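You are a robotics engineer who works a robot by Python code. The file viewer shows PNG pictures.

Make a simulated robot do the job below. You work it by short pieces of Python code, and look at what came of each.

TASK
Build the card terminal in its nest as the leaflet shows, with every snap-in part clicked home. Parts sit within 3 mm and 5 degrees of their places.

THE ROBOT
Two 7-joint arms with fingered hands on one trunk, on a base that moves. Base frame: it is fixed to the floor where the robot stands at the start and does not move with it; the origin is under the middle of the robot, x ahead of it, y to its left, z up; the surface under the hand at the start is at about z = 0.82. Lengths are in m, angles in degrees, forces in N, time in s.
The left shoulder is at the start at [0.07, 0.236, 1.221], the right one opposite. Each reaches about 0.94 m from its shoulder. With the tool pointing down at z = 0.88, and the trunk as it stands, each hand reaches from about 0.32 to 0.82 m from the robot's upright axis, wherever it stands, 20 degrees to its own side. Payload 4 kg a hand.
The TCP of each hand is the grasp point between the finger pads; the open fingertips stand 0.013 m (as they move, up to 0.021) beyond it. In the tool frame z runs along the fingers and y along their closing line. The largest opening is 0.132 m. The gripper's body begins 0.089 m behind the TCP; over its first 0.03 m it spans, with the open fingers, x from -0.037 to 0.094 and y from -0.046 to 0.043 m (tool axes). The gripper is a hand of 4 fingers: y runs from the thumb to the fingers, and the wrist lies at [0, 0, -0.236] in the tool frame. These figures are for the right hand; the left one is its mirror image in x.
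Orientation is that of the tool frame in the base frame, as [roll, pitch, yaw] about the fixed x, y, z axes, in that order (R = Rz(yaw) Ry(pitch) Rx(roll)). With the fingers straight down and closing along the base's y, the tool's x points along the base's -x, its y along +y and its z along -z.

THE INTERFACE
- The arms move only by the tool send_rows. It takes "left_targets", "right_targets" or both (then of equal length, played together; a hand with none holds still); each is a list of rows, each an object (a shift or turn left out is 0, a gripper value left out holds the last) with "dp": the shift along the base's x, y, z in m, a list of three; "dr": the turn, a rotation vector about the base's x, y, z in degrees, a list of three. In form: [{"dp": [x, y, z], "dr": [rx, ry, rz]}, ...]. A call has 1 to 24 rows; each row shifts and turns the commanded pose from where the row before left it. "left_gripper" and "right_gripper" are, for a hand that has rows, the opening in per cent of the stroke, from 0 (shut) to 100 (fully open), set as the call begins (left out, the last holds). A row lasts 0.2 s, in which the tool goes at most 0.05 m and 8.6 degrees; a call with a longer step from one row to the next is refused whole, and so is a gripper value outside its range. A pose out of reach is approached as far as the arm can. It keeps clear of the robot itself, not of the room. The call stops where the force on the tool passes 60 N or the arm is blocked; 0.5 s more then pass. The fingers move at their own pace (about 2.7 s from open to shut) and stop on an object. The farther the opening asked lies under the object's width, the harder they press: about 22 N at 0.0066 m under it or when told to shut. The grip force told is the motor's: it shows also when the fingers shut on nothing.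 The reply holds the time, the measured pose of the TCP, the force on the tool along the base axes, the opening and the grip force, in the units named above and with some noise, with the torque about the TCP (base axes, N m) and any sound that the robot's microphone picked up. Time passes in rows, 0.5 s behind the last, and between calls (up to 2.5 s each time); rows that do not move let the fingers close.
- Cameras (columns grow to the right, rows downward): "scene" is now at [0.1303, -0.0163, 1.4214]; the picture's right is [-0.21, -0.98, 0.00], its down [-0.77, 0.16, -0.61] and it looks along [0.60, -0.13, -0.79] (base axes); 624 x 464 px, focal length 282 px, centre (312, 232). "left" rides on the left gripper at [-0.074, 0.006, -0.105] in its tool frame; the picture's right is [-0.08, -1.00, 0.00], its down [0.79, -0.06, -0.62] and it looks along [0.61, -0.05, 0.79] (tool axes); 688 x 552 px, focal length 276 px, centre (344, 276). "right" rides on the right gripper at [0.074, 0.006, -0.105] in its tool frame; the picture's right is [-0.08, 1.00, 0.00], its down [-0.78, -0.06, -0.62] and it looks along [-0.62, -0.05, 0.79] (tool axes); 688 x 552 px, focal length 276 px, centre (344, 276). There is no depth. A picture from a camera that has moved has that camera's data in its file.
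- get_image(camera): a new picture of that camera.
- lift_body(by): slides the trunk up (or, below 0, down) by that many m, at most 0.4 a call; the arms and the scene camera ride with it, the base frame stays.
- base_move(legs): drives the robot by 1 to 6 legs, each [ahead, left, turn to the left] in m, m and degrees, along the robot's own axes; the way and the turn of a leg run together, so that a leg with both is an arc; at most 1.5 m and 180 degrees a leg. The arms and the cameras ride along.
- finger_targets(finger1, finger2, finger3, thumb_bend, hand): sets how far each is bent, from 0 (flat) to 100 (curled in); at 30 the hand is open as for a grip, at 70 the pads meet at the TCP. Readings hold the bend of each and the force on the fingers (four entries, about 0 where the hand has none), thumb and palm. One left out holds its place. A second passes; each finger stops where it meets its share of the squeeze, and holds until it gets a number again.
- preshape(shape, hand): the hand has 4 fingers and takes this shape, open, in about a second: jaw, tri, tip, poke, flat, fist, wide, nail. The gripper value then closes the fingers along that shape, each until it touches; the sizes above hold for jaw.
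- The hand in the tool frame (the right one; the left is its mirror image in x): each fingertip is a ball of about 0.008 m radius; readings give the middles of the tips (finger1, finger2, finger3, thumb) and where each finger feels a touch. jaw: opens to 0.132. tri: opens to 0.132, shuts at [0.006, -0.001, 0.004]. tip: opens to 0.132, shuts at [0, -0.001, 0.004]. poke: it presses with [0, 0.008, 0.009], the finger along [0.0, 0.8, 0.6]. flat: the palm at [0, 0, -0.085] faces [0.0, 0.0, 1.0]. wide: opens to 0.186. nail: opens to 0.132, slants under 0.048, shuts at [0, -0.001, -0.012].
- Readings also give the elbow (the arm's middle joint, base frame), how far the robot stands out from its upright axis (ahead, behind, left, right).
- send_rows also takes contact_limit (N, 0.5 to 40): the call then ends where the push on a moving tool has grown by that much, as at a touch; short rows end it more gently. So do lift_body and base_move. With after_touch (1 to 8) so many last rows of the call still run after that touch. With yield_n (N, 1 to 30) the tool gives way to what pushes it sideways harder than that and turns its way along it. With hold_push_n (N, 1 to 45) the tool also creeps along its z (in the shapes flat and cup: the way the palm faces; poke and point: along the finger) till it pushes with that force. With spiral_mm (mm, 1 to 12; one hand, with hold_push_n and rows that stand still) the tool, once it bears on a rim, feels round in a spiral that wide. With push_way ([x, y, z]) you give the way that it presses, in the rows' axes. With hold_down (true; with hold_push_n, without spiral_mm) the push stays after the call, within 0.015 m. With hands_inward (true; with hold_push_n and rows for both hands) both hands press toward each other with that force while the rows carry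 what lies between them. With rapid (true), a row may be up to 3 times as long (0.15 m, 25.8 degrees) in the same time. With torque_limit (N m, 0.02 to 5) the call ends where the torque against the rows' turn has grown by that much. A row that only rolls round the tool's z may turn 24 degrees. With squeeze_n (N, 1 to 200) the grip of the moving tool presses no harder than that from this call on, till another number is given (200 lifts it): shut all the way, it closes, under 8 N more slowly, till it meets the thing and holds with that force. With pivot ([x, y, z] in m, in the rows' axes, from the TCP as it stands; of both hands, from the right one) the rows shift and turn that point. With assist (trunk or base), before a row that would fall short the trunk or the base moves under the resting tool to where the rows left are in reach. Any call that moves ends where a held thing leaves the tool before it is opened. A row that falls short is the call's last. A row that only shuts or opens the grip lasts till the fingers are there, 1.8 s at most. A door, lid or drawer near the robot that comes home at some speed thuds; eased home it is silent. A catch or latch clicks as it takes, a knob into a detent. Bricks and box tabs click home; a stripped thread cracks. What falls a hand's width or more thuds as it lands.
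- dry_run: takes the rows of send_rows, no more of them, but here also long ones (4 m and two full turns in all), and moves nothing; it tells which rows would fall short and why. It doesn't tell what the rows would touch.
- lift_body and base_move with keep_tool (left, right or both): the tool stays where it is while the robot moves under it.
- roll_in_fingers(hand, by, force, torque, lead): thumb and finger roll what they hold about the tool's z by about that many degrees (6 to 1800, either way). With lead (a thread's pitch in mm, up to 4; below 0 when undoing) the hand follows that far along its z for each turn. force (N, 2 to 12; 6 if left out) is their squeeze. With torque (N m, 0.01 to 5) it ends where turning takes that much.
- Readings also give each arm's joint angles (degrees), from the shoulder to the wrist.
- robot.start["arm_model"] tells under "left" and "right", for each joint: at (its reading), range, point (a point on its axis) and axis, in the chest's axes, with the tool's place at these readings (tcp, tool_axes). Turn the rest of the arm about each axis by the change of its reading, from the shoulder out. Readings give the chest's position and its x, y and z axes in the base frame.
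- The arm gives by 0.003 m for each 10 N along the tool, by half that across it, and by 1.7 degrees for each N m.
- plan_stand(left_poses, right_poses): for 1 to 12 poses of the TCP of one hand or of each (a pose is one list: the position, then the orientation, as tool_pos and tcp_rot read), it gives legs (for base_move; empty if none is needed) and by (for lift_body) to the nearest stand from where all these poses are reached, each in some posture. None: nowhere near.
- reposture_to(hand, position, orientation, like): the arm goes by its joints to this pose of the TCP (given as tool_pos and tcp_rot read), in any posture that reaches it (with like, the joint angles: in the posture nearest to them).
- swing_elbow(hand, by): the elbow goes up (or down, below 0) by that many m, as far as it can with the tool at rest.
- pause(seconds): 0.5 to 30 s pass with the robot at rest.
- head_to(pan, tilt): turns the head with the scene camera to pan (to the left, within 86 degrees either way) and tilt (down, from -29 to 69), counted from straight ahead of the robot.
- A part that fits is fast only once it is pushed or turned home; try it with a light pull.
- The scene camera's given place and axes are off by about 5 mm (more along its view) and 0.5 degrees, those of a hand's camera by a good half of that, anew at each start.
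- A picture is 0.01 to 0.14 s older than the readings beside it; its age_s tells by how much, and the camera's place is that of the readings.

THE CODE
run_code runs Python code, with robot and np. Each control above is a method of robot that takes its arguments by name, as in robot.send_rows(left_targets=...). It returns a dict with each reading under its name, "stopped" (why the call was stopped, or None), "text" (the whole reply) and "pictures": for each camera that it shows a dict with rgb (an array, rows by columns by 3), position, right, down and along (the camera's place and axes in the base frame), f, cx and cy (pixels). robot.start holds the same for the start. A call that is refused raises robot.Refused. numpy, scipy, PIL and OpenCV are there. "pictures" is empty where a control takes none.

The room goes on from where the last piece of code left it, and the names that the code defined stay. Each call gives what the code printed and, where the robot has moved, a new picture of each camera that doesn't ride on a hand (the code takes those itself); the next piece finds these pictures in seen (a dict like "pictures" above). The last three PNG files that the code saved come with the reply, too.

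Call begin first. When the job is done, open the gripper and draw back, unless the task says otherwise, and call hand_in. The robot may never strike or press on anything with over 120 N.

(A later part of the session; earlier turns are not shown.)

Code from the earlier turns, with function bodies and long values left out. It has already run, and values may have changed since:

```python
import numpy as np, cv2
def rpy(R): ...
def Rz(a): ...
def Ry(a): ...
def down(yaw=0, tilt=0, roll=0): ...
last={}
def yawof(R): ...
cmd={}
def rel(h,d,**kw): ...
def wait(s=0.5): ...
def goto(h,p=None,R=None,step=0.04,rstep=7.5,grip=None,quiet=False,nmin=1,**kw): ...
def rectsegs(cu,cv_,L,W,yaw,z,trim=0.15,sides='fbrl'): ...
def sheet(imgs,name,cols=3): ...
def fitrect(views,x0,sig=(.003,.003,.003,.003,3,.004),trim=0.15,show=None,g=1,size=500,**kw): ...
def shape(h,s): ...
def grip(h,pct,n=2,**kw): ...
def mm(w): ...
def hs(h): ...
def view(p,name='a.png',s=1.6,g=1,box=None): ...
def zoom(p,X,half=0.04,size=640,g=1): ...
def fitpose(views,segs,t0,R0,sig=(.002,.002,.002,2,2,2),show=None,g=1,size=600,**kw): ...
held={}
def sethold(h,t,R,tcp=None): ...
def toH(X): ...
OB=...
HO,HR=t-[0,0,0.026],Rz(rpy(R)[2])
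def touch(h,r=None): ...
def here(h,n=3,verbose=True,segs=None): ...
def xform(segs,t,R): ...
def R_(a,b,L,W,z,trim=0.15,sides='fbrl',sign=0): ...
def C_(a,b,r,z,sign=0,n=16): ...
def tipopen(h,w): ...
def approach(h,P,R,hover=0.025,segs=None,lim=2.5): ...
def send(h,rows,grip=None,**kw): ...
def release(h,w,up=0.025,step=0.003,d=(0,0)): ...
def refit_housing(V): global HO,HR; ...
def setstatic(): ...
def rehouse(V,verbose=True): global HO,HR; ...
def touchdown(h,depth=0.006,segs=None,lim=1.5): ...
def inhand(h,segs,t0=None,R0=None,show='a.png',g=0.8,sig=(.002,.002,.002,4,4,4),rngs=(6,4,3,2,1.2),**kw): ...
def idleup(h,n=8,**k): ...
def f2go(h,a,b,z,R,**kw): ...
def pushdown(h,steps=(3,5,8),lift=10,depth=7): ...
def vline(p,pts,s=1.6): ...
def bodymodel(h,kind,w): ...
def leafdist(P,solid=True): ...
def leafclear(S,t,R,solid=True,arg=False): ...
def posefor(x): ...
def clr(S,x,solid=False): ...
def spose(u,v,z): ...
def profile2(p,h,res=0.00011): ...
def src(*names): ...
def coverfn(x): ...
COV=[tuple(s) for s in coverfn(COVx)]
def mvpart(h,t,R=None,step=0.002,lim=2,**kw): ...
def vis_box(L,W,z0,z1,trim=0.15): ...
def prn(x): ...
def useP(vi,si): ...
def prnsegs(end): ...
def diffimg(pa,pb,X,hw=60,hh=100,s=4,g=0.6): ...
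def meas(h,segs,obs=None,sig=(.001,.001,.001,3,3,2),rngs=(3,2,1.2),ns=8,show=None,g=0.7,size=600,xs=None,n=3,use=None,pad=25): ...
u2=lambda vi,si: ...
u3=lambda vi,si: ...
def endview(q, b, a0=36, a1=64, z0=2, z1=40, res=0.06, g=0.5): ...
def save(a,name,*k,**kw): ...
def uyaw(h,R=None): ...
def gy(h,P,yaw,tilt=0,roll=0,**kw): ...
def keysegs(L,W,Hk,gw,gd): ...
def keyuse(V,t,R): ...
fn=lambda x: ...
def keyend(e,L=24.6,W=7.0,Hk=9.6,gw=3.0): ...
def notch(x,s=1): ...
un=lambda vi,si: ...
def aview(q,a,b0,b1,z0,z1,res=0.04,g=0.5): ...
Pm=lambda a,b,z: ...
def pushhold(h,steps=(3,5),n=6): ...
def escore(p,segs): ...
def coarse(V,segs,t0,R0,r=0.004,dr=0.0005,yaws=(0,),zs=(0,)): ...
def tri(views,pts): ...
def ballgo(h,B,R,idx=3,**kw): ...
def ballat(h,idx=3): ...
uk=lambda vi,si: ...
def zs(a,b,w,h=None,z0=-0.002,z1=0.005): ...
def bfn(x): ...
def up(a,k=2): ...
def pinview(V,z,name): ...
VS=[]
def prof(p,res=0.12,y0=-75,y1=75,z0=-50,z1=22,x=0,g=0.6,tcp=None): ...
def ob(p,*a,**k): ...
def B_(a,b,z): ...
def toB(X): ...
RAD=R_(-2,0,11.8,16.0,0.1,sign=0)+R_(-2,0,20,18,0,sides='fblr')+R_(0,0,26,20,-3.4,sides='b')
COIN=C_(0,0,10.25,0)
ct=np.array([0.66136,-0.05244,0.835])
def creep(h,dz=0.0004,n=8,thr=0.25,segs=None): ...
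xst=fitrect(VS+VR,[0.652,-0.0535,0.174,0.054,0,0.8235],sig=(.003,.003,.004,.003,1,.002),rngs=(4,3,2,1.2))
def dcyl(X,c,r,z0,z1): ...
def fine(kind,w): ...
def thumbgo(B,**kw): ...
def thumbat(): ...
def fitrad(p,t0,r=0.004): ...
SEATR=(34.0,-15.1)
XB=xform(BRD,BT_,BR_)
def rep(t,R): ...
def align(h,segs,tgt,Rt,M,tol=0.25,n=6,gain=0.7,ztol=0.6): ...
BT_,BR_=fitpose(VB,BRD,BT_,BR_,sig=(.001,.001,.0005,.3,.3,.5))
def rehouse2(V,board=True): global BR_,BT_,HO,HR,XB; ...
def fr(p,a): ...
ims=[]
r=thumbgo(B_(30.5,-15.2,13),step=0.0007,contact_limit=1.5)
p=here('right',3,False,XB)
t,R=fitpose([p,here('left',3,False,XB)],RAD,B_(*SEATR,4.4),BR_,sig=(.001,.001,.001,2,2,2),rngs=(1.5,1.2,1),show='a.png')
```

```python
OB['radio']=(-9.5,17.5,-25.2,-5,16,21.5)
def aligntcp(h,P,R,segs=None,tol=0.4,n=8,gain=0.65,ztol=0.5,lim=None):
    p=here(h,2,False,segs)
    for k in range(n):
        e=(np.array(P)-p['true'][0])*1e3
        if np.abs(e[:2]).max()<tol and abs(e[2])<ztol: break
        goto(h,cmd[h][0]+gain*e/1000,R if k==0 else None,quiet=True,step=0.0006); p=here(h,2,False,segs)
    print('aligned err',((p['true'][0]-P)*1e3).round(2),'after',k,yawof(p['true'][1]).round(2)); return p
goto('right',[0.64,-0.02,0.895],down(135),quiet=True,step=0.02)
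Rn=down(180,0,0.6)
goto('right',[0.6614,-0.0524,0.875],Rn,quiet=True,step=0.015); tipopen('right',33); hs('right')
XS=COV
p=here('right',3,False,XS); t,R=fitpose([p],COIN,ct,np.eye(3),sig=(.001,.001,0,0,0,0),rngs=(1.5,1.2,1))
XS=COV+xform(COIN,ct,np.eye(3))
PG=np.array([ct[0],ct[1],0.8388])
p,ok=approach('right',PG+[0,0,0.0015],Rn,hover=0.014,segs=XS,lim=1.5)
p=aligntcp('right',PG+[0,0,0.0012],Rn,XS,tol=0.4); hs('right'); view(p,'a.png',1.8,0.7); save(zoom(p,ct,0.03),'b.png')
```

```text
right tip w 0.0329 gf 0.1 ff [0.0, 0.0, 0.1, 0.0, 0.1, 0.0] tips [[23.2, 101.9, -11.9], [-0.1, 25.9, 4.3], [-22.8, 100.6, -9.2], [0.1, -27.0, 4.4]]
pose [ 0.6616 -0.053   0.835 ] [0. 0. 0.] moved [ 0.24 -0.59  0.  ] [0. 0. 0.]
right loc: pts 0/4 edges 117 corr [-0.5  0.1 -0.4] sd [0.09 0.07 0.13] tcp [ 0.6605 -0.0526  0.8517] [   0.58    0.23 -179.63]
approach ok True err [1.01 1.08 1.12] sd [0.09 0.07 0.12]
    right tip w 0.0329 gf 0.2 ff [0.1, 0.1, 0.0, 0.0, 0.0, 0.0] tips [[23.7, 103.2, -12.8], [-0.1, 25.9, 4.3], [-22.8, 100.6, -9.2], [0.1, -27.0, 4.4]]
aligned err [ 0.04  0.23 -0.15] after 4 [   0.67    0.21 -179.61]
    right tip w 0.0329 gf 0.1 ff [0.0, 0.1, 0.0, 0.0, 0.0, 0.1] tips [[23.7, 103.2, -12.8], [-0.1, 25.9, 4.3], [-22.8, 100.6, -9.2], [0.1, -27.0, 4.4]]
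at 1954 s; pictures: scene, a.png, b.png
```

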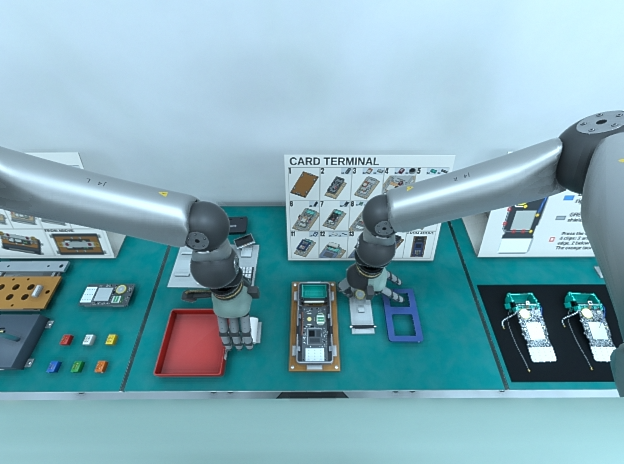

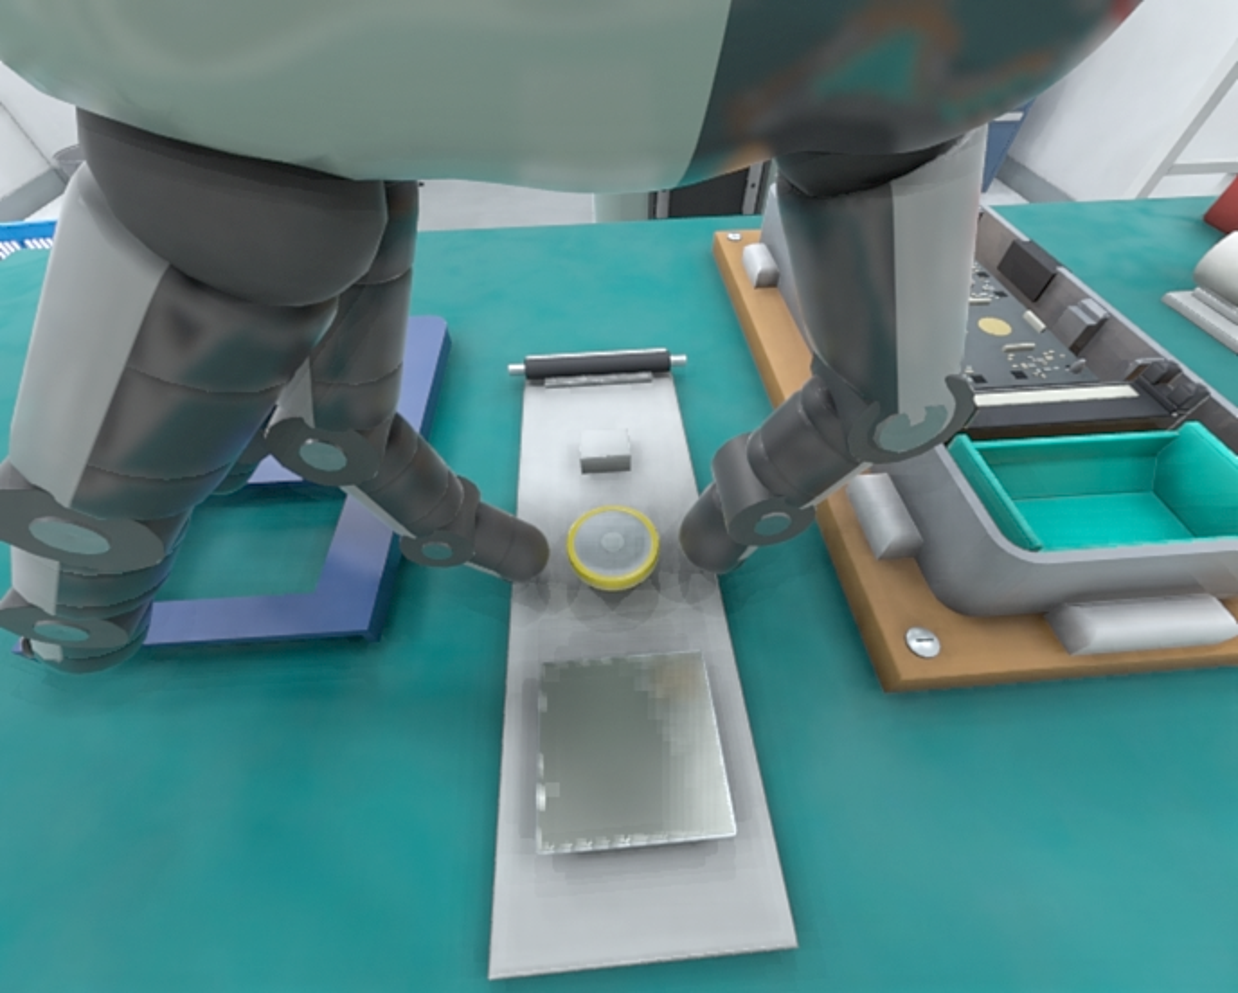

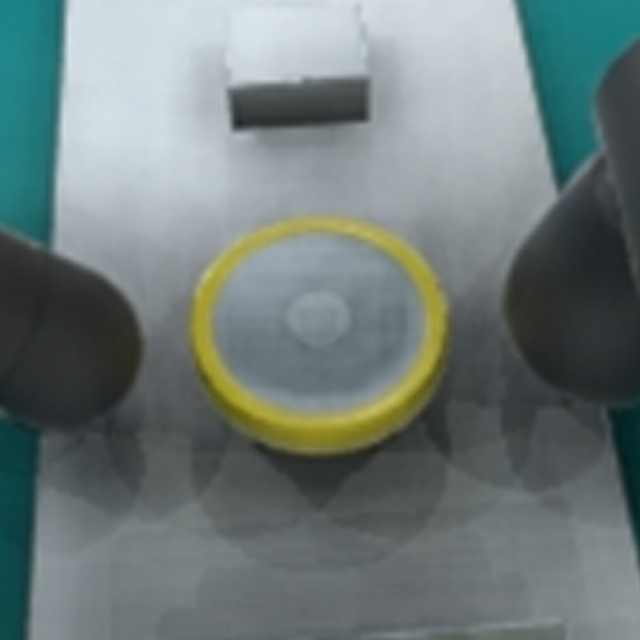

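```python
p=creep('right',dz=0.0004,thr=0.2,segs=XS); e=(p['true'][0]-PG)*1e3; print(e)
if abs(e[0])<0.7:
    r=grip('right',mm(14),9,squeeze_n=3.5); hs('right'); touch('right',r)
    p=here('right',3,False,COV); hs('right'); touch('right'); print((p['true'][0]-PG)*1e3)
    t,R=coarse([p],COIN,ct,np.eye(3),r=0.002); t,R=fitpose([p],COIN,t,np.eye(3),sig=(.001,.001,0,0,0,0),rngs=(1.5,1.2,1),show='a.png'); sethold('right',t,R); print(held['right'][0]*1e3)
```

```text
right tip w 0.0329 gf 0.0 ff [0.0, 1.5, 0.0, 0.0, 0.0, 0.0] tips [[23.7, 103.2, -12.8], [-0.1, 25.9, 4.3], [-22.8, 100.6, -9.2], [0.1, -27.0, 4.4]]
    ['right_mean force: [-0.06, -0.14, 1.5]', 'right_touch: [-, [-0.0009, 0.0243, 0.0134], -, -]']
[ 0.4369 -0.1902 -1.1636]
    right tip w 0.0206 gf 3.8 ff [0.0, 2.8, 0.0, 0.0, 3.5, 0.1] tips [[23.0, 89.7, -1.6], [0.3, 17.6, 6.1], [-22.7, 90.5, -3.0], [0.2, -22.7, 3.3]]
    ['right_mean force: [0.3, 0.48, 1.04]', 'right_touch: [-, [-0.0015, 0.0107, 0.0065], -, [-0.002, -0.0198, 0.0086]]']
    right tip w 0.0206 gf 2.8 ff [0.0, 2.8, 0.1, 0.0, 3.5, 0.1] tips [[23.0, 89.7, -1.6], [0.3, 17.6, 6.1], [-22.7, 90.5, -3.0], [0.2, -22.7, 3.3]]
    ['right_mean force: [-0.09, 0.77, 0.67]', 'right_touch: [-, [-0.0001, 0.0105, 0.0056], -, [-0.0027, -0.0194, 0.0087]]']
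[ 0.7098 -0.795  -0.7701]
pose [ 0.6606 -0.0517  0.835 ] [0. 0. 0.] moved [-0.27  0.21  0.  ] [0. 0. 0.]
[-1.4797 -1.5463  3.0081]
at 1959 s; pictures: scene, a.png
```

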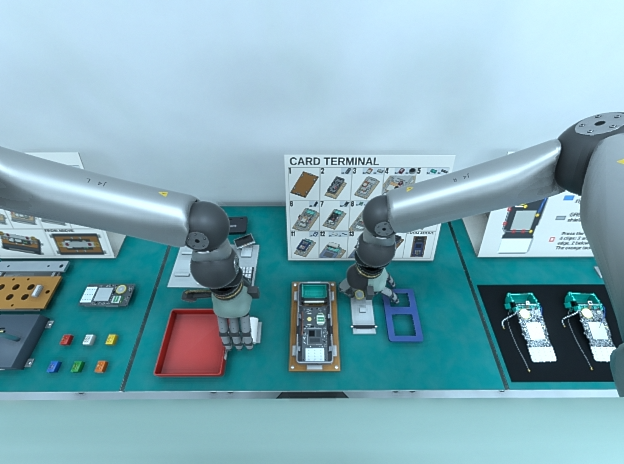

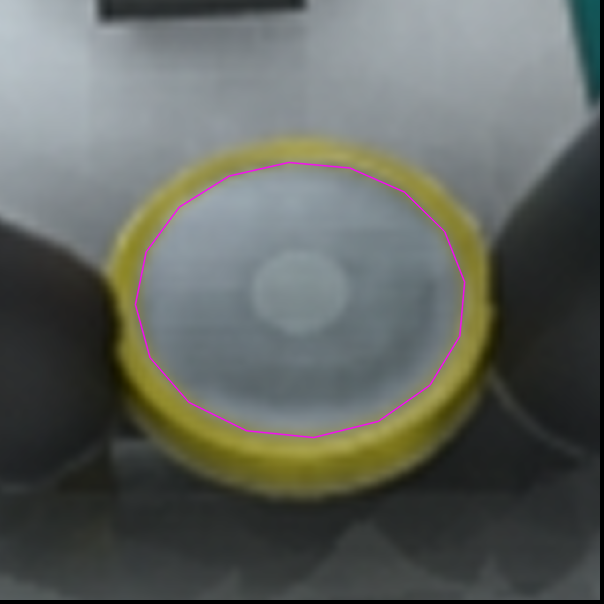

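```python
COIN=C_(0,0,10.25,0,n=24)
MC=dict(xs=COV,sig=(.001,.001,0,0,0,0),rngs=(1.5,1.2,1))
rel('right',[0,0,0.0035],step=0.0007,quiet=True); V,t,R=meas('right',COIN,**MC); hs('right'); touch('right')
rel('right',[0,0,0.003],quiet=True); rel('right',[0,0,-0.003],quiet=True); rel('right',[0.004,0.002,0],quiet=True); rel('right',[-0.004,-0.002,0],quiet=True); wait(3)
V,t,R=meas('right',COIN,show='a.png',**MC); hs('right'); touch('right'); print(t,held['right'][0]*1e3)
fitpose(V,COIN+C_(0,0,3.0,0.1,n=12),t,R,sig=(.001,.001,.001,5,5,0),rngs=(1.5,1.2,1));
```

```text
part H [  72.47 -121.27    9.04] rpy [0.01 0.01 0.13] | slip [-0.39 -0.42  0.  ] [0. 0. 0.] | tcp [  74.3 -122.3   12.1] ff [0.0, 2.9, 0.0, 0.0, 2.8, 0.0]
    right tip w 0.0214 gf 3.1 ff [0.0, 2.9, 0.0, 0.0, 2.8, 0.0] tips [[22.8, 89.1, -2.8], [0.3, 17.6, 6.1], [-23.1, 90.4, -2.6], [0.2, -21.2, 3.6]]
    ['right_mean force: [-0.04, 0.0, -0.44]', 'right_touch: [-, [-0.0012, 0.0124, 0.0047], -, [-0.0004, -0.0129, 0.0045]]']
   part H [  71.91 -120.72    8.45] rpy [ 0.01 -0.    0.18] | slip [-0.03 -0.03  0.  ] [0. 0. 0.] | tcp [  73.8 -121.8   11.5] ff [0.1, 2.9, 0.0, 0.0, 2.8, 0.1]
    right tip w 0.0214 gf 2.9 ff [0.1, 2.9, 0.0, 0.0, 2.8, 0.1] tips [[22.8, 89.1, -2.8], [0.3, 17.6, 6.1], [-23.1, 90.4, -2.6], [0.2, -21.2, 3.6]]
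    ['right_mean force: [-0.13, -0.26, 0.02]', 'right_touch: [-, [-0.0011, 0.011, 0.0037], -, [-0.0005, -0.0133, 0.0037]]']
[ 0.66   -0.0518  0.8377] [-1.8953 -1.0965  3.0128]
pose [ 0.6603 -0.0518  0.8383] [-0.1  -0.14  0.02] moved [ 0.34 -0.01  0.59] [-0.1  -0.14  0.  ]
at 1967 s; pictures: scene, a.png
```

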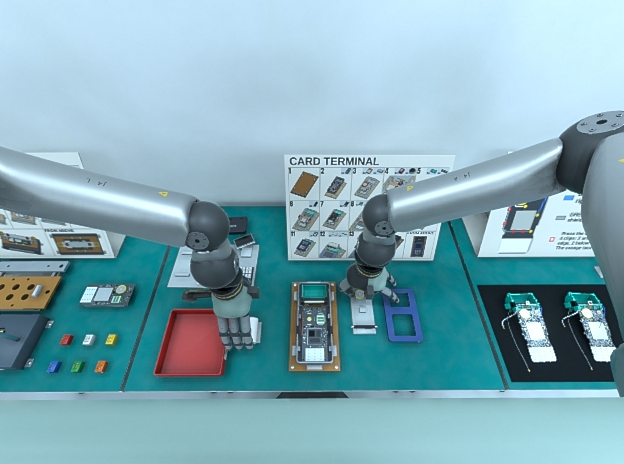

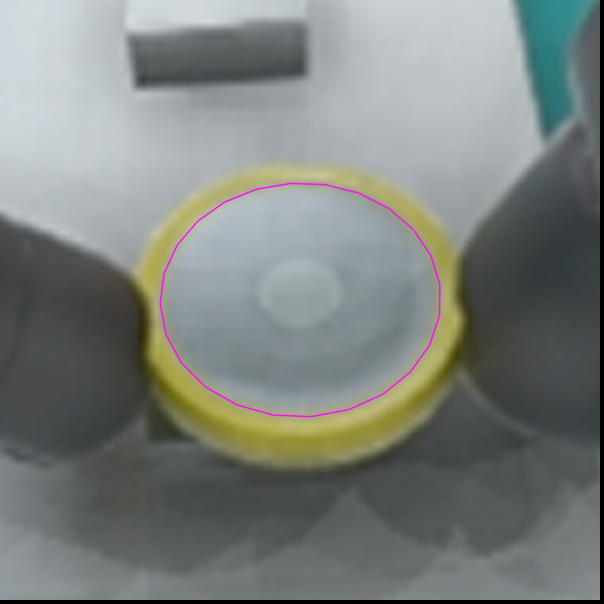

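```python
wait(4); V,t,R=meas('right',COIN,**MC); h0=held['right'][0]*1e3; print(h0)
SEATC=(34.0,12.85)
if abs(h0[0])<2.15:
    goto('right',cmd['right'][0]*[1,1,0]+[0,0,0.877],None,step=0.005,quiet=True); hs('right')
    Rt=HR@down(64,0,0.6); P=B_(*SEATC,26)-Rt@held['right'][0]
    r=goto('right',P,Rt,step=0.005,rstep=4); hs('right')
    V=[here('right',3),here('left',3)]; rehouse2(V)
    MC['xs']=XB; V,t,R=meas('right',COIN,show='a.png',**MC); rep(t,R); print(held['right'][0]*1e3); view(V[0],'b.png',1.8,0.7)
```

```text
part H [  71.8  -120.61    8.31] rpy [ 0.02 -0.    0.18] | slip [0. 0. 0.] [0. 0. 0.] | tcp [  73.7 -121.7   11.3] ff [0.0, 2.8, 0.0, 0.0, 2.8, 0.0]
[-1.8918 -1.1011  3.0127]
    right tip w 0.0214 gf 3.2 ff [0.0, 2.8, 0.0, 0.0, 2.9, 0.0] tips [[22.8, 89.1, -2.8], [0.3, 17.6, 6.1], [-23.1, 90.4, -2.6], [0.2, -21.2, 3.6]]
right t=1980.0 pos [0.5899 0.0821 0.874 ] rot [ 0.3  0.1 64. ] F [-0.2 -0.9 -0.1] w 0.0214 gf 3.6 stop None
    right tip w 0.0214 gf 3.6 ff [0.0, 2.8, 0.0, 0.0, 2.8, 0.1] tips [[22.8, 89.1, -2.8], [0.3, 17.6, 6.1], [-23.1, 90.4, -2.6], [0.2, -21.2, 3.6]]
right loc: pts 101/124 edges 62 corr [-0.1 -0.4  0.2] sd [0.08 0.05 0.07] tcp [0.5896 0.0815 0.8746] [ 0.43  0.2  63.53]
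left loc: pts 45/52 edges 67 corr [-0.1  0.4  0.3] sd [0.2  0.21 0.2 ] tcp [0.5936 0.2355 0.8942] [-0.09 -0.01 90.22]
pose [0.5887 0.0691 0.8293] [ 0.    0.   -0.15] moved [-0.07  0.2   0.  ] [0.   0.   0.01]
pose [0.5584 0.0688 0.846 ] [ 0.    0.   -0.21] moved [0.01 0.11 0.  ] [ 0.    0.   -0.06]
board in H [-30.29  -0.39  16.7 ]
   part H [ 3.01 13.67 42.28] rpy [   0.22   -0.08 -116.61] | slip [0.06 0.11 0.  ] [0. 0. 0.] | tcp [ 1.2 12.3 45.3] ff [0.0, 2.9, 0.0, 0.0, 2.7, 0.0]
      board frame [33.29 14.09 25.58] [   0.22   -0.08 -116.55]
[-2.02   -1.1054  3.0123]
at 1982 s; pictures: scene, a.png, b.png
```

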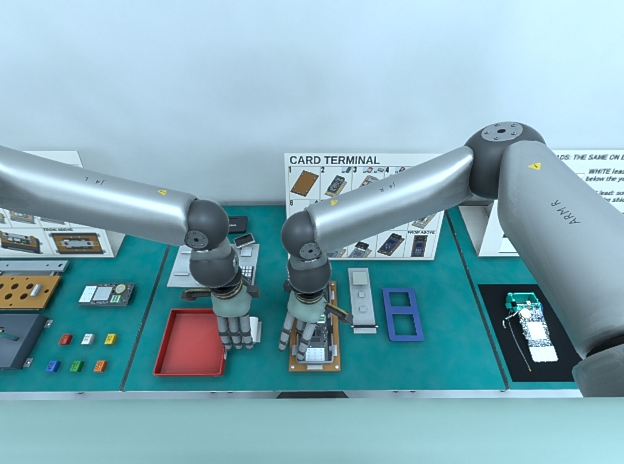

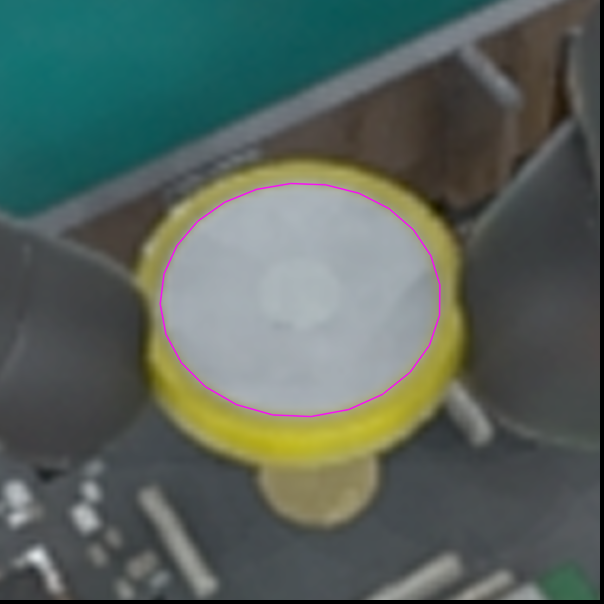

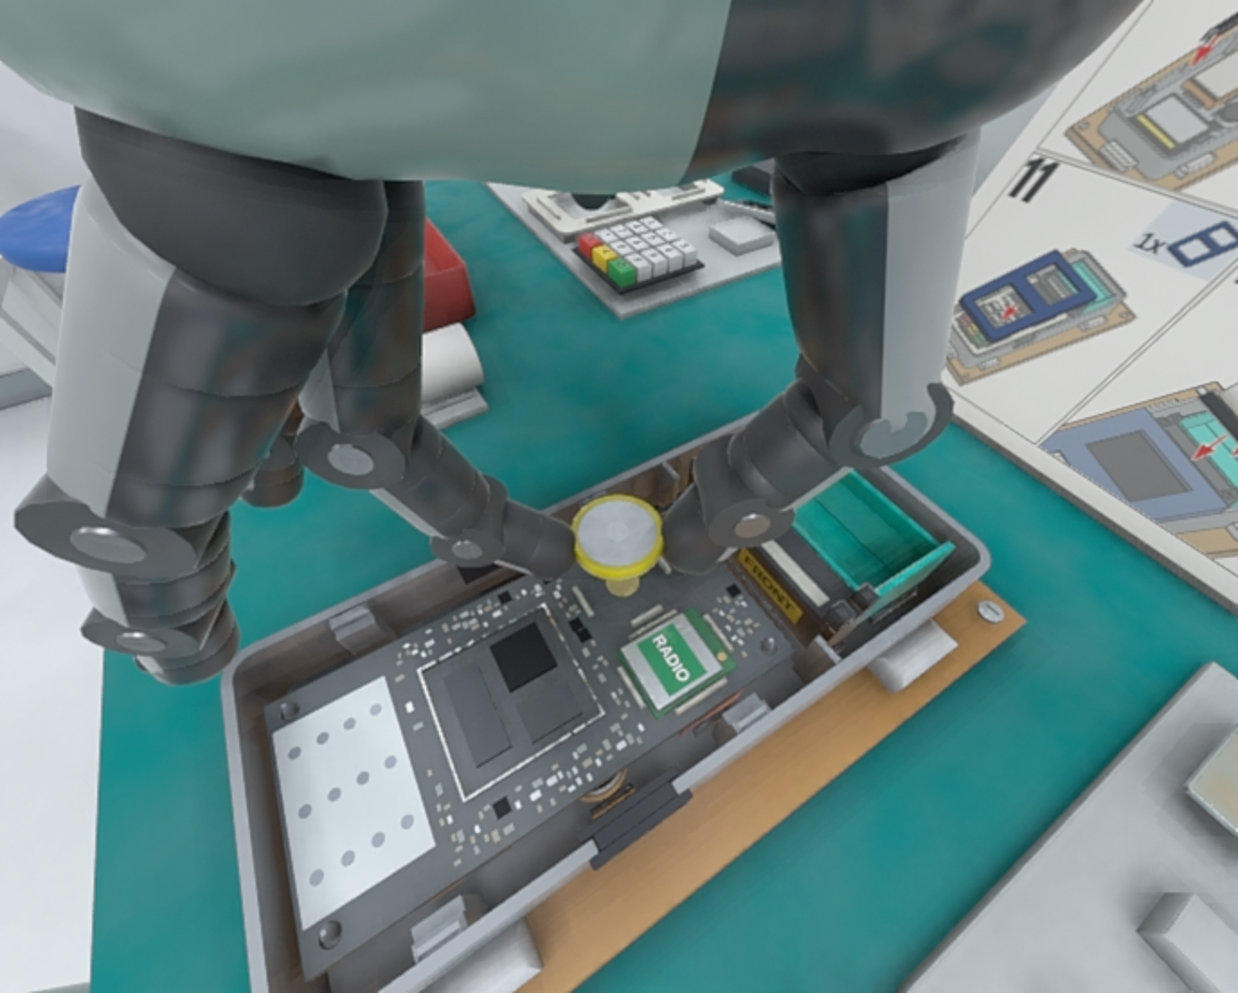

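```python
Rt=HR@down(60,0,0.6)
goto('right',B_(*SEATC,18)-Rt@held['right'][0],Rt,step=0.002,quiet=True,contact_limit=2); V,t,R=meas('right',COIN,**MC); rep(t,R)
r=mvpart('right',B_(*SEATC,14),None,step=0.001,lim=1.5); V,t,R=meas('right',COIN,**MC); rep(t,R); hs('right')
tgt=B_(*SEATC,13.2)
t,R=align('right',COIN,tgt,None,MC,tol=0.28,n=10,ztol=0.5); rep(t,R); hs('right'); touch('right')
p=here('right',3,False,XB); sheet([ob(p,15,55,-5,32,toB(t)[2],res=0.07,g=0.7),ob(p,15,55,-5,32,2,res=0.07,g=0.7)],'b.png')
```

```text
part H [ 2.95 12.   34.38] rpy [   0.26    0.31 -119.96] | slip [-0.    0.01  0.  ] [0. 0. 0.] | tcp [ 1.  10.8 37.4] ff [0.0, 2.8, 0.0, 0.0, 2.7, 0.0]
      board frame [33.22 12.42 17.68] [   0.26    0.31 -119.9 ]
   part H [ 3.76 13.36 31.14] rpy [   0.27    0.3  -119.95] | slip [ 0. -0.  0.] [0. 0. 0.] | tcp [ 1.8 12.1 34.2] ff [0.0, 2.8, 0.0, 0.0, 2.7, 0.2]
      board frame [34.04 13.78 14.44] [   0.27    0.3  -119.9 ]
    right tip w 0.0214 gf 3.1 ff [0.0, 2.8, 0.0, 0.0, 2.7, 0.2] tips [[22.8, 89.1, -2.8], [0.3, 17.6, 6.1], [-23.1, 90.4, -2.6], [0.2, -21.2, 3.6]]
   part H [ 4.8  13.03 30.46] rpy [   0.26    0.3  -119.96] | slip [0. 0. 0.] [0. 0. 0.] | tcp [ 2.8 11.8 33.5] ff [0.0, 2.8, 0.0, 0.0, 2.7, 0.0]
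      err [1.07 0.6  0.56]
   part H [ 3.77 12.77 29.75] rpy [   0.25    0.3  -119.95] | slip [-0.    0.01  0.  ] [0. 0. 0.] | tcp [ 1.8 11.5 32.8] ff [0.0, 2.8, 0.0, 0.1, 2.7, 0.0]
      err [ 0.05  0.34 -0.15]
   part H [ 3.81 12.76 29.78] rpy [   0.26    0.3  -119.95] | slip [-0.   -0.01  0.  ] [0. 0. 0.] | tcp [ 1.9 11.5 32.8] ff [0.1, 2.7, 0.1, 0.1, 2.7, 0.1]
      err [ 0.08  0.33 -0.12]
   part H [ 3.85 11.46 30.12] rpy [   0.25    0.31 -119.95] | slip [0. 0. 0.] [0. 0. 0.] | tcp [ 1.9 10.2 33.1] ff [0.0, 2.7, 0.0, 0.0, 2.8, 0.0]
      err [ 0.13 -0.96  0.22]
   part H [ 3.28 12.53 29.55] rpy [   0.25    0.3  -119.95] | slip [0. 0. 0.] [0. 0. 0.] | tcp [ 1.3 11.3 32.6] ff [0.0, 2.8, 0.0, 0.0, 2.8, 0.0]
      err [-0.45  0.11 -0.35]
   part H [ 3.34 12.23 29.87] rpy [   0.25    0.31 -119.95] | slip [-0.  0.  0.] [0. 0. 0.] | tcp [ 1.4 11.  32.9] ff [0.0, 2.7, 0.0, 0.0, 2.6, 0.0]
      err [-0.38 -0.2  -0.03]
   part H [ 3.29 12.25 29.85] rpy [   0.25    0.3  -119.95] | slip [-0. -0.  0.] [0. 0. 0.] | tcp [ 1.3 11.  32.9] ff [0.1, 2.8, 0.0, 0.0, 2.7, 0.1]
      err [-0.44 -0.17 -0.05]
   part H [ 4.3  12.99 30.17] rpy [   0.27    0.31 -119.95] | slip [ 0.01 -0.    0.  ] [0. 0. 0.] | tcp [ 2.3 11.7 33.2] ff [0.0, 2.8, 0.0, 0.0, 2.7, 0.0]
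      err [0.58 0.56 0.27]
   part H [ 4.33 11.5  29.83] rpy [   0.25    0.31 -119.96] | slip [-0.01  0.    0.  ] [0. 0. 0.] | tcp [ 2.4 10.3 32.8] ff [0.1, 2.8, 0.0, 0.1, 2.8, 0.0]
      err [ 0.6  -0.93 -0.07]
   part H [ 3.87 12.74 29.86] rpy [   0.25    0.3  -119.95] | slip [ 0. -0.  0.] [0. 0. 0.] | tcp [ 1.9 11.5 32.9] ff [0.1, 2.8, 0.0, 0.0, 2.7, 0.1]
      err [ 0.15  0.32 -0.04]
      board frame [34.15 13.17 13.16] [   0.25    0.3  -119.9 ]
    right tip w 0.0213 gf 2.7 ff [0.1, 2.8, 0.0, 0.0, 2.7, 0.1] tips [[22.8, 89.1, -2.8], [0.3, 17.6, 6.1], [-23.1, 90.4, -2.6], [0.2, -21.2, 3.6]]
    ['right_mean force: [-0.06, -0.32, 0.02]', 'right_touch: [-, [-0.0012, 0.0116, 0.0043], -, [-0.002, -0.0127, 0.0039]]']
at 1995 s; pictures: scene, b.png
```

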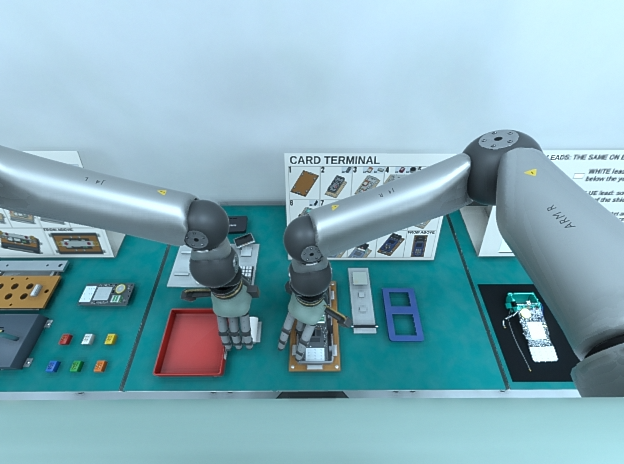

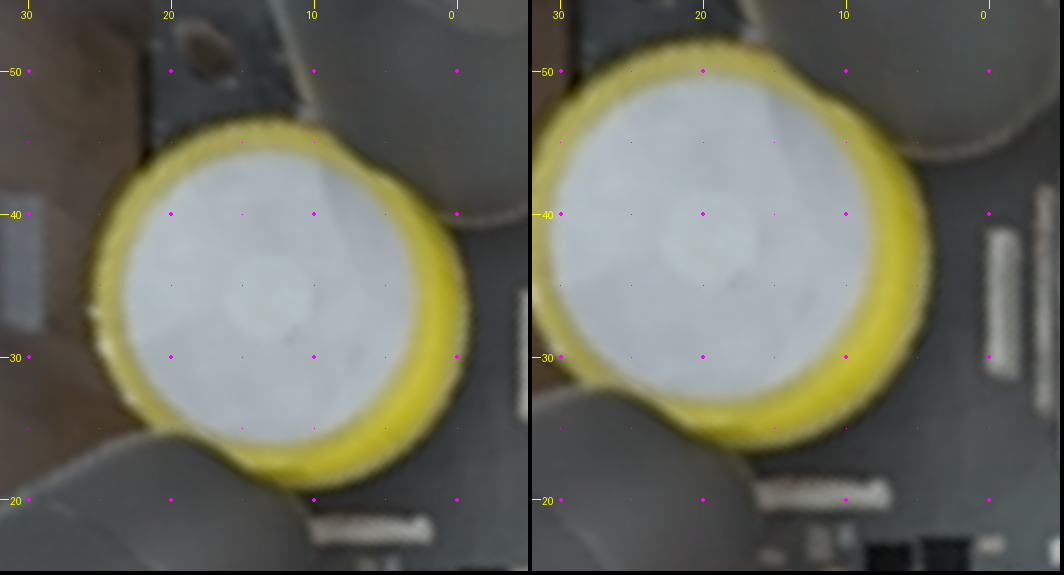

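```python
tgt=B_(33.9,12.55,13.2)
t,R=align('right',COIN,tgt,None,MC,tol=0.33,n=12,ztol=0.6,gain=0.6); rep(t,R)
if np.abs((t-tgt)[:2]).max()<0.00035:
    r=grip('right',mm(27.5),4); hs('right')
    p=here('right',3,False,XB)
    t,R=coarse([p],COIN,B_(*SEATC,4.6),BR_,r=0.003); t,R=fitpose([p],COIN,t,R,sig=(.001,.001,.0005,3,3,0),rngs=(1.5,1.2,1),show='a.png'); rep(t,R)
    save(zoom(p,B_(*SEATC,4),0.03,800,0.7),'b.png')
```

```text
part H [ 3.87 12.68 29.84] rpy [   0.25    0.3  -119.96] | slip [ 0. -0.  0.] [0. 0. 0.] | tcp [ 1.9 11.4 32.9] ff [0.0, 2.8, 0.1, 0.0, 2.8, 0.0]
      err [ 0.25  0.55 -0.06]
   part H [ 3.49 12.32 29.88] rpy [   0.24    0.3  -119.95] | slip [-0.01  0.    0.  ] [0. 0. 0.] | tcp [ 1.5 11.1 32.9] ff [0.1, 2.8, 0.1, 0.1, 2.7, 0.1]
      err [-0.13  0.19 -0.02]
      board frame [33.77 12.74 13.18] [   0.24    0.3  -119.9 ]
    right tip w 0.0278 gf 0.1 ff [0.0, 0.0, 0.2, 0.0, 0.0, 0.0] tips [[22.6, 103.3, -12.3], [-0.3, 22.3, 6.1], [-23.8, 103.1, -11.5], [-0.3, -22.9, 3.1]]
pose [0.5929 0.082  0.8492] [ 0.17  0.39 -0.21] moved [ 0.38  0.94 -1.42] [0.18 0.39 0.  ]
      board frame [34.38 13.29  3.18] [0.17 0.39 0.  ]
at 2000 s; pictures: scene, a.png, b.png
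```

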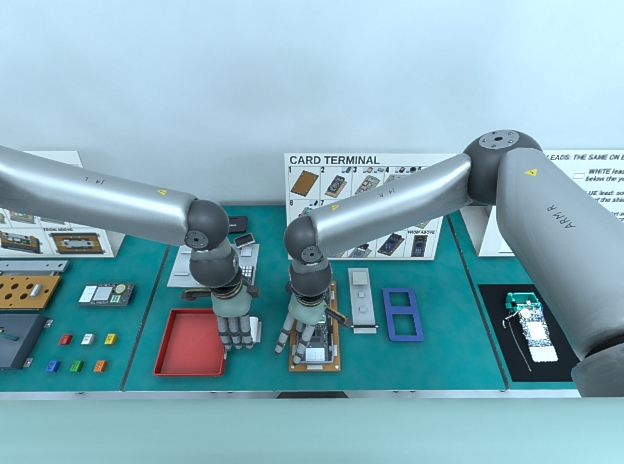

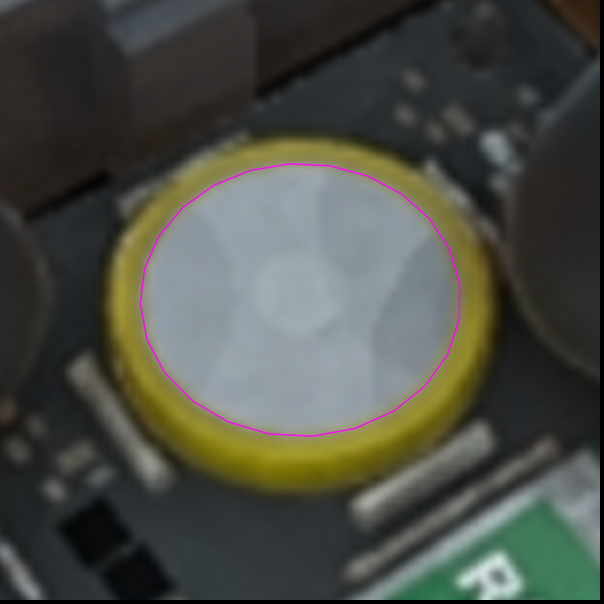

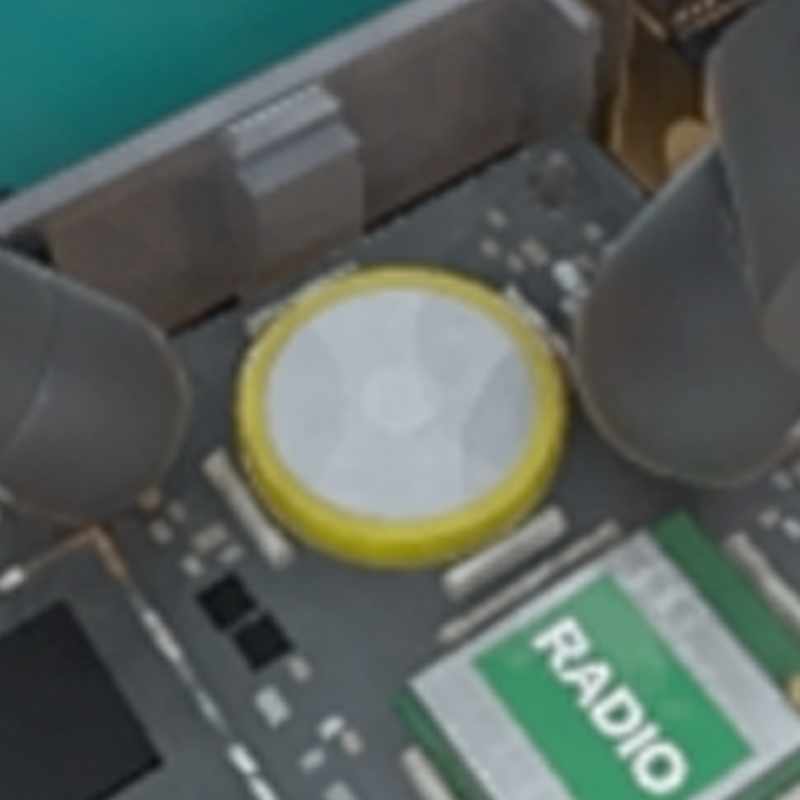

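```python
rel('right',[0,0,0.016],step=0.003,quiet=True); tipopen('right',60)
Rn=HR@down(90,0,1)
thumbgo(B_(30,12.85,24),step=0.008); p=here('right',2,False,XB); print(toB(thumbat()))
thumbgo(B_(30,12.85,18.5),step=0.002); p=here('right',2,False,XB); print(toB(thumbat()))
r=thumbgo(B_(30,12.85,12.5),step=0.0007,contact_limit=1.5); touch('right',r); p=here('right',2,False,XB); print(toB(thumbat()))
if 'heard' not in r['text']: print(pushhold('right',(3,6,10)))
hs('right')
rel('right',[0,0,0.012],step=0.003,quiet=True); rel('right',[0.03,0,0.014],step=0.01,quiet=True)
p=here('right',3,False,XB); t,R=fitpose([p,here('left',3,False,XB)],COIN,B_(*SEATC,4.0),BR_,sig=(.001,.001,.001,2,2,0),rngs=(1.5,1.2,1),show='a.png'); rep(t,R)
```

```text
[29.2815 12.0193 23.9246]
[30.5778 13.4868 19.1492]
   >> heard: snap | stopped in row 8 (right hand): the force on the tool changed by as much as was asked; the commanded pose now lies on the row's line, as far along as the tool got
    []
[29.7224 12.9597 15.0398]
    right tip w 0.059 gf 0.1 ff [0.0, 0.0, 0.0, 0.1, 2.1, 0.0] tips [[23.0, 101.2, -11.5], [-0.1, 38.0, 5.9], [-23.8, 103.1, -11.5], [0.9, -39.0, 3.8]]
pose [0.5924 0.0821 0.8494] [-1.78  0.65 -0.22] moved [-0.03  0.55 -0.62] [-1.78  0.66  0.  ]
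      board frame [33.96 13.4   3.38] [-1.78  0.65 -0.01]
at 2013 s; pictures: scene, a.png
```

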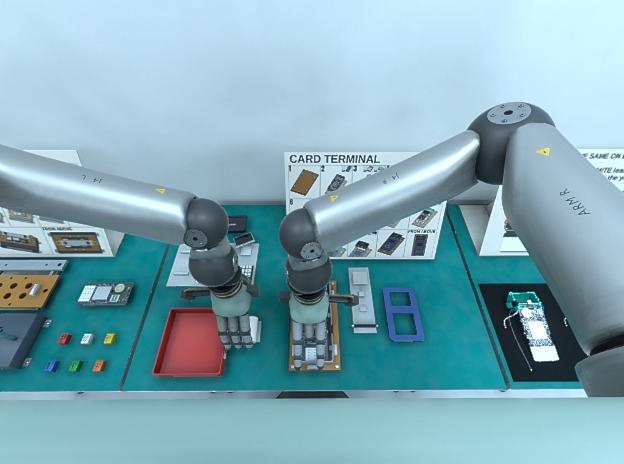

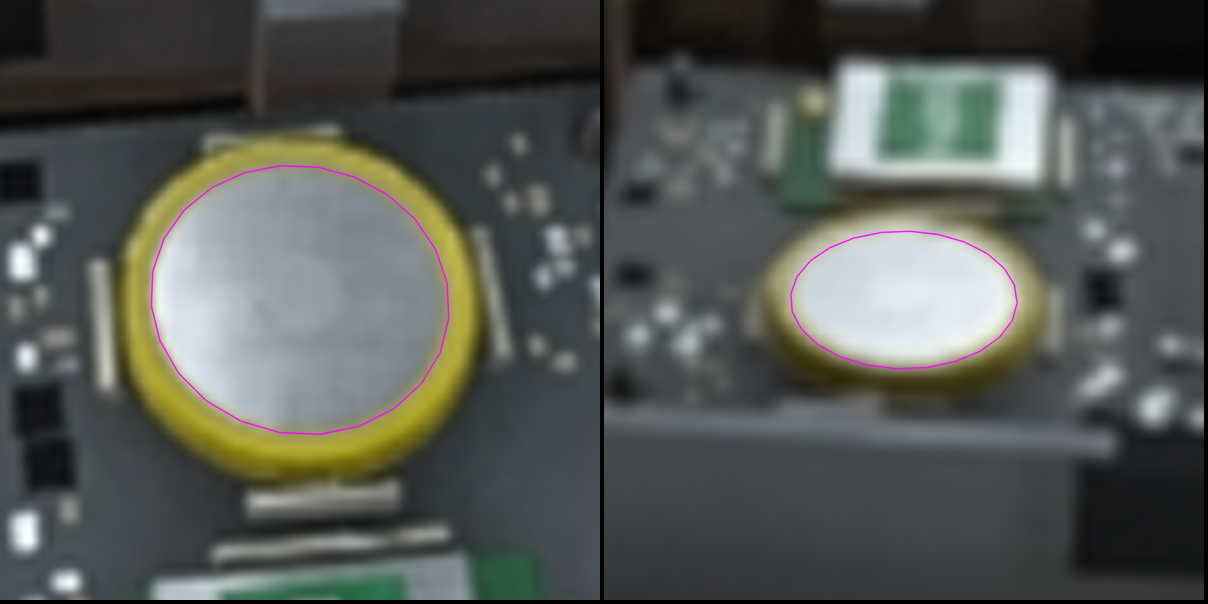

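```python
OB['coin']=(-8.5,16.5,0,25,16,21)
goto('right',[0.66,-0.02,0.90],down(135),quiet=True,step=0.02)
Rn=down(180,0,0)
S=bodymodel('right','tip',45); print(leafclear(S,[0.710,-0.0524,0.826],Rn,arg=True))
goto('right',[0.708,-0.0524,0.875],Rn,quiet=True,step=0.015)
shape('right','jaw'); shape('right','nail'); grip('right',mm(43),10); hs('right')
p1=here('right',3,False,COV)
goto('right',[0.710,-0.0524,0.845],Rn,quiet=True,step=0.008,contact_limit=2); p2=here('right',4,False,COV)
xs=fitrect(VS+[p1,p2],[0.7083,-0.05245,0.036,0.0383,0,0.8318],sig=(.001,.001,.001,.001,1,.001),rngs=(1.5,1.2,1))
save(zoom(p2,[0.708,-0.0524,0.831],0.035,900),'a.png'); view(p2,'b.png',1.8,0.7)
```

```text
(np.float64(25.933187194162507), array([ 23., 102., -11.,   9.]))
    right nail w 0.0418 gf 0.0 ff [0.0, 0.0, 0.1, 0.0, 0.0, 0.0] tips [[23.3, 101.2, -9.8], [0.4, 29.4, -10.2], [-23.2, 99.9, -10.6], [-0.1, -31.8, -11.7]]
fit [ 0.70849 -0.05246  0.03664  0.03838 -0.12567  0.83098] sd [0.00003 0.00003 0.00005 0.00006 0.13844 0.00004] med|r| 0.13 n=204
at 2025 s; pictures: scene, a.png, b.png
```

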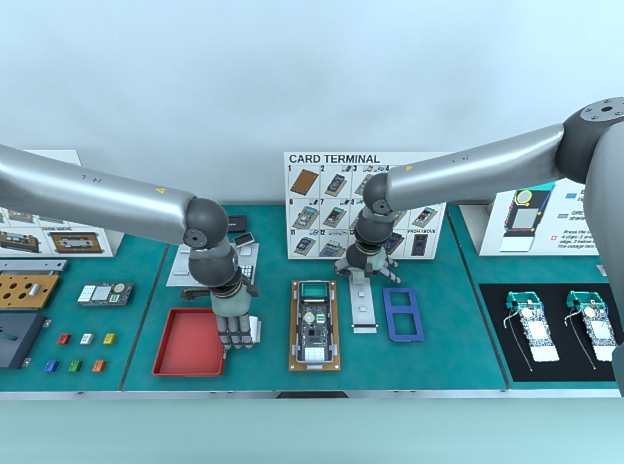

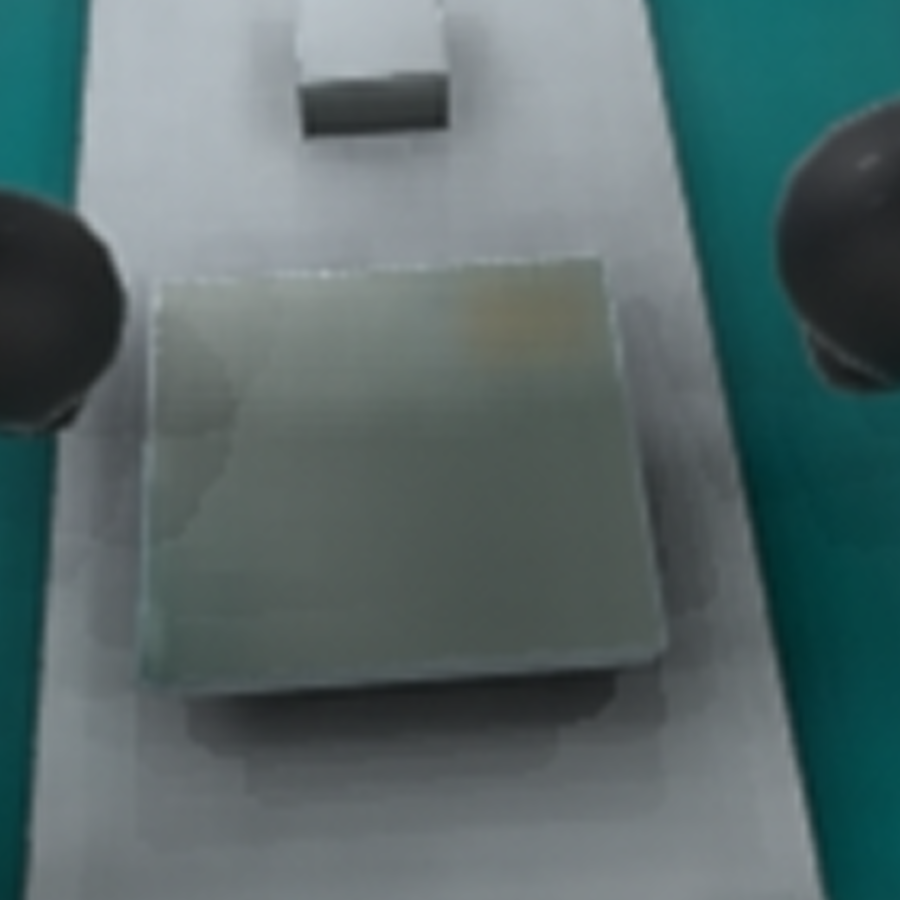

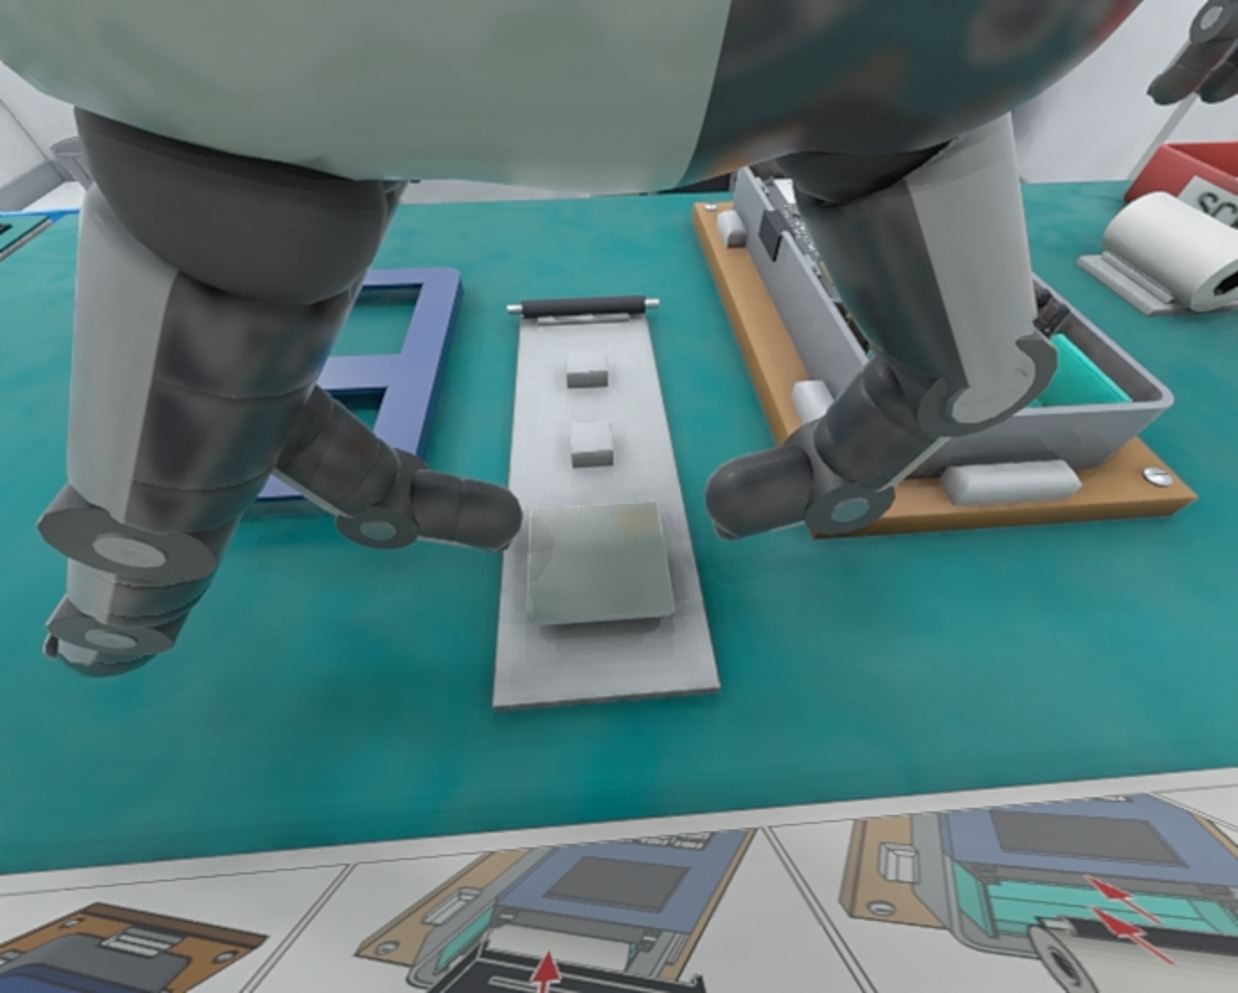

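```python
st_=np.array([0.7084,-0.05246,0.8322]); sR=Rz(-90.1)
# shield frame: origin top centre, x along the 38.3 side
SH=R_(0,0,38.3,36,0,sides='fb',trim=0.08)
PG=np.array([0.7100,-0.0529,0.8264]); Rn=down(180.3,0,0)
XS=COV+[s for s in rectsegs(*xst[:6],trim=0.1,sides='lrb')]
goto('right',PG+[0,0,0.008],Rn,quiet=True,step=0.003,contact_limit=1.5); p=here('right',2,False,XS); print((p['true'][0]-PG)*1e3)
r=goto('right',PG+[0,0,0.0005],Rn,quiet=True,step=0.0015,contact_limit=1.5); hs('right')
p=aligntcp('right',PG,Rn,XS,tol=0.6,ztol=0.3,n=10); hs('right'); touch('right')
save(zoom(p,[0.708,-0.0524,0.831],0.035,900),'a.png'); view(p,'b.png',1.8,0.7)
```

```text
[-0.105   0.2449  8.4552]
    right nail w 0.0418 gf 0.1 ff [0.0, 0.1, 0.1, 0.1, 0.1, 0.0] tips [[23.3, 101.2, -9.8], [0.4, 29.4, -10.2], [-23.2, 99.9, -10.6], [-0.1, -31.8, -11.7]]
aligned err [ 0.39  0.03 -0.2 ] after 0 [  -0.5     0.1  -179.46]
    right nail w 0.0418 gf 0.1 ff [0.0, 0.0, 0.0, 0.0, 0.0, 0.0] tips [[23.3, 101.2, -9.8], [0.4, 29.4, -10.2], [-23.2, 99.9, -10.6], [-0.1, -31.8, -11.7]]
    ['right_mean force: [0.21, -0.37, 0.14]']
at 2029 s; pictures: scene, a.png, b.png
```

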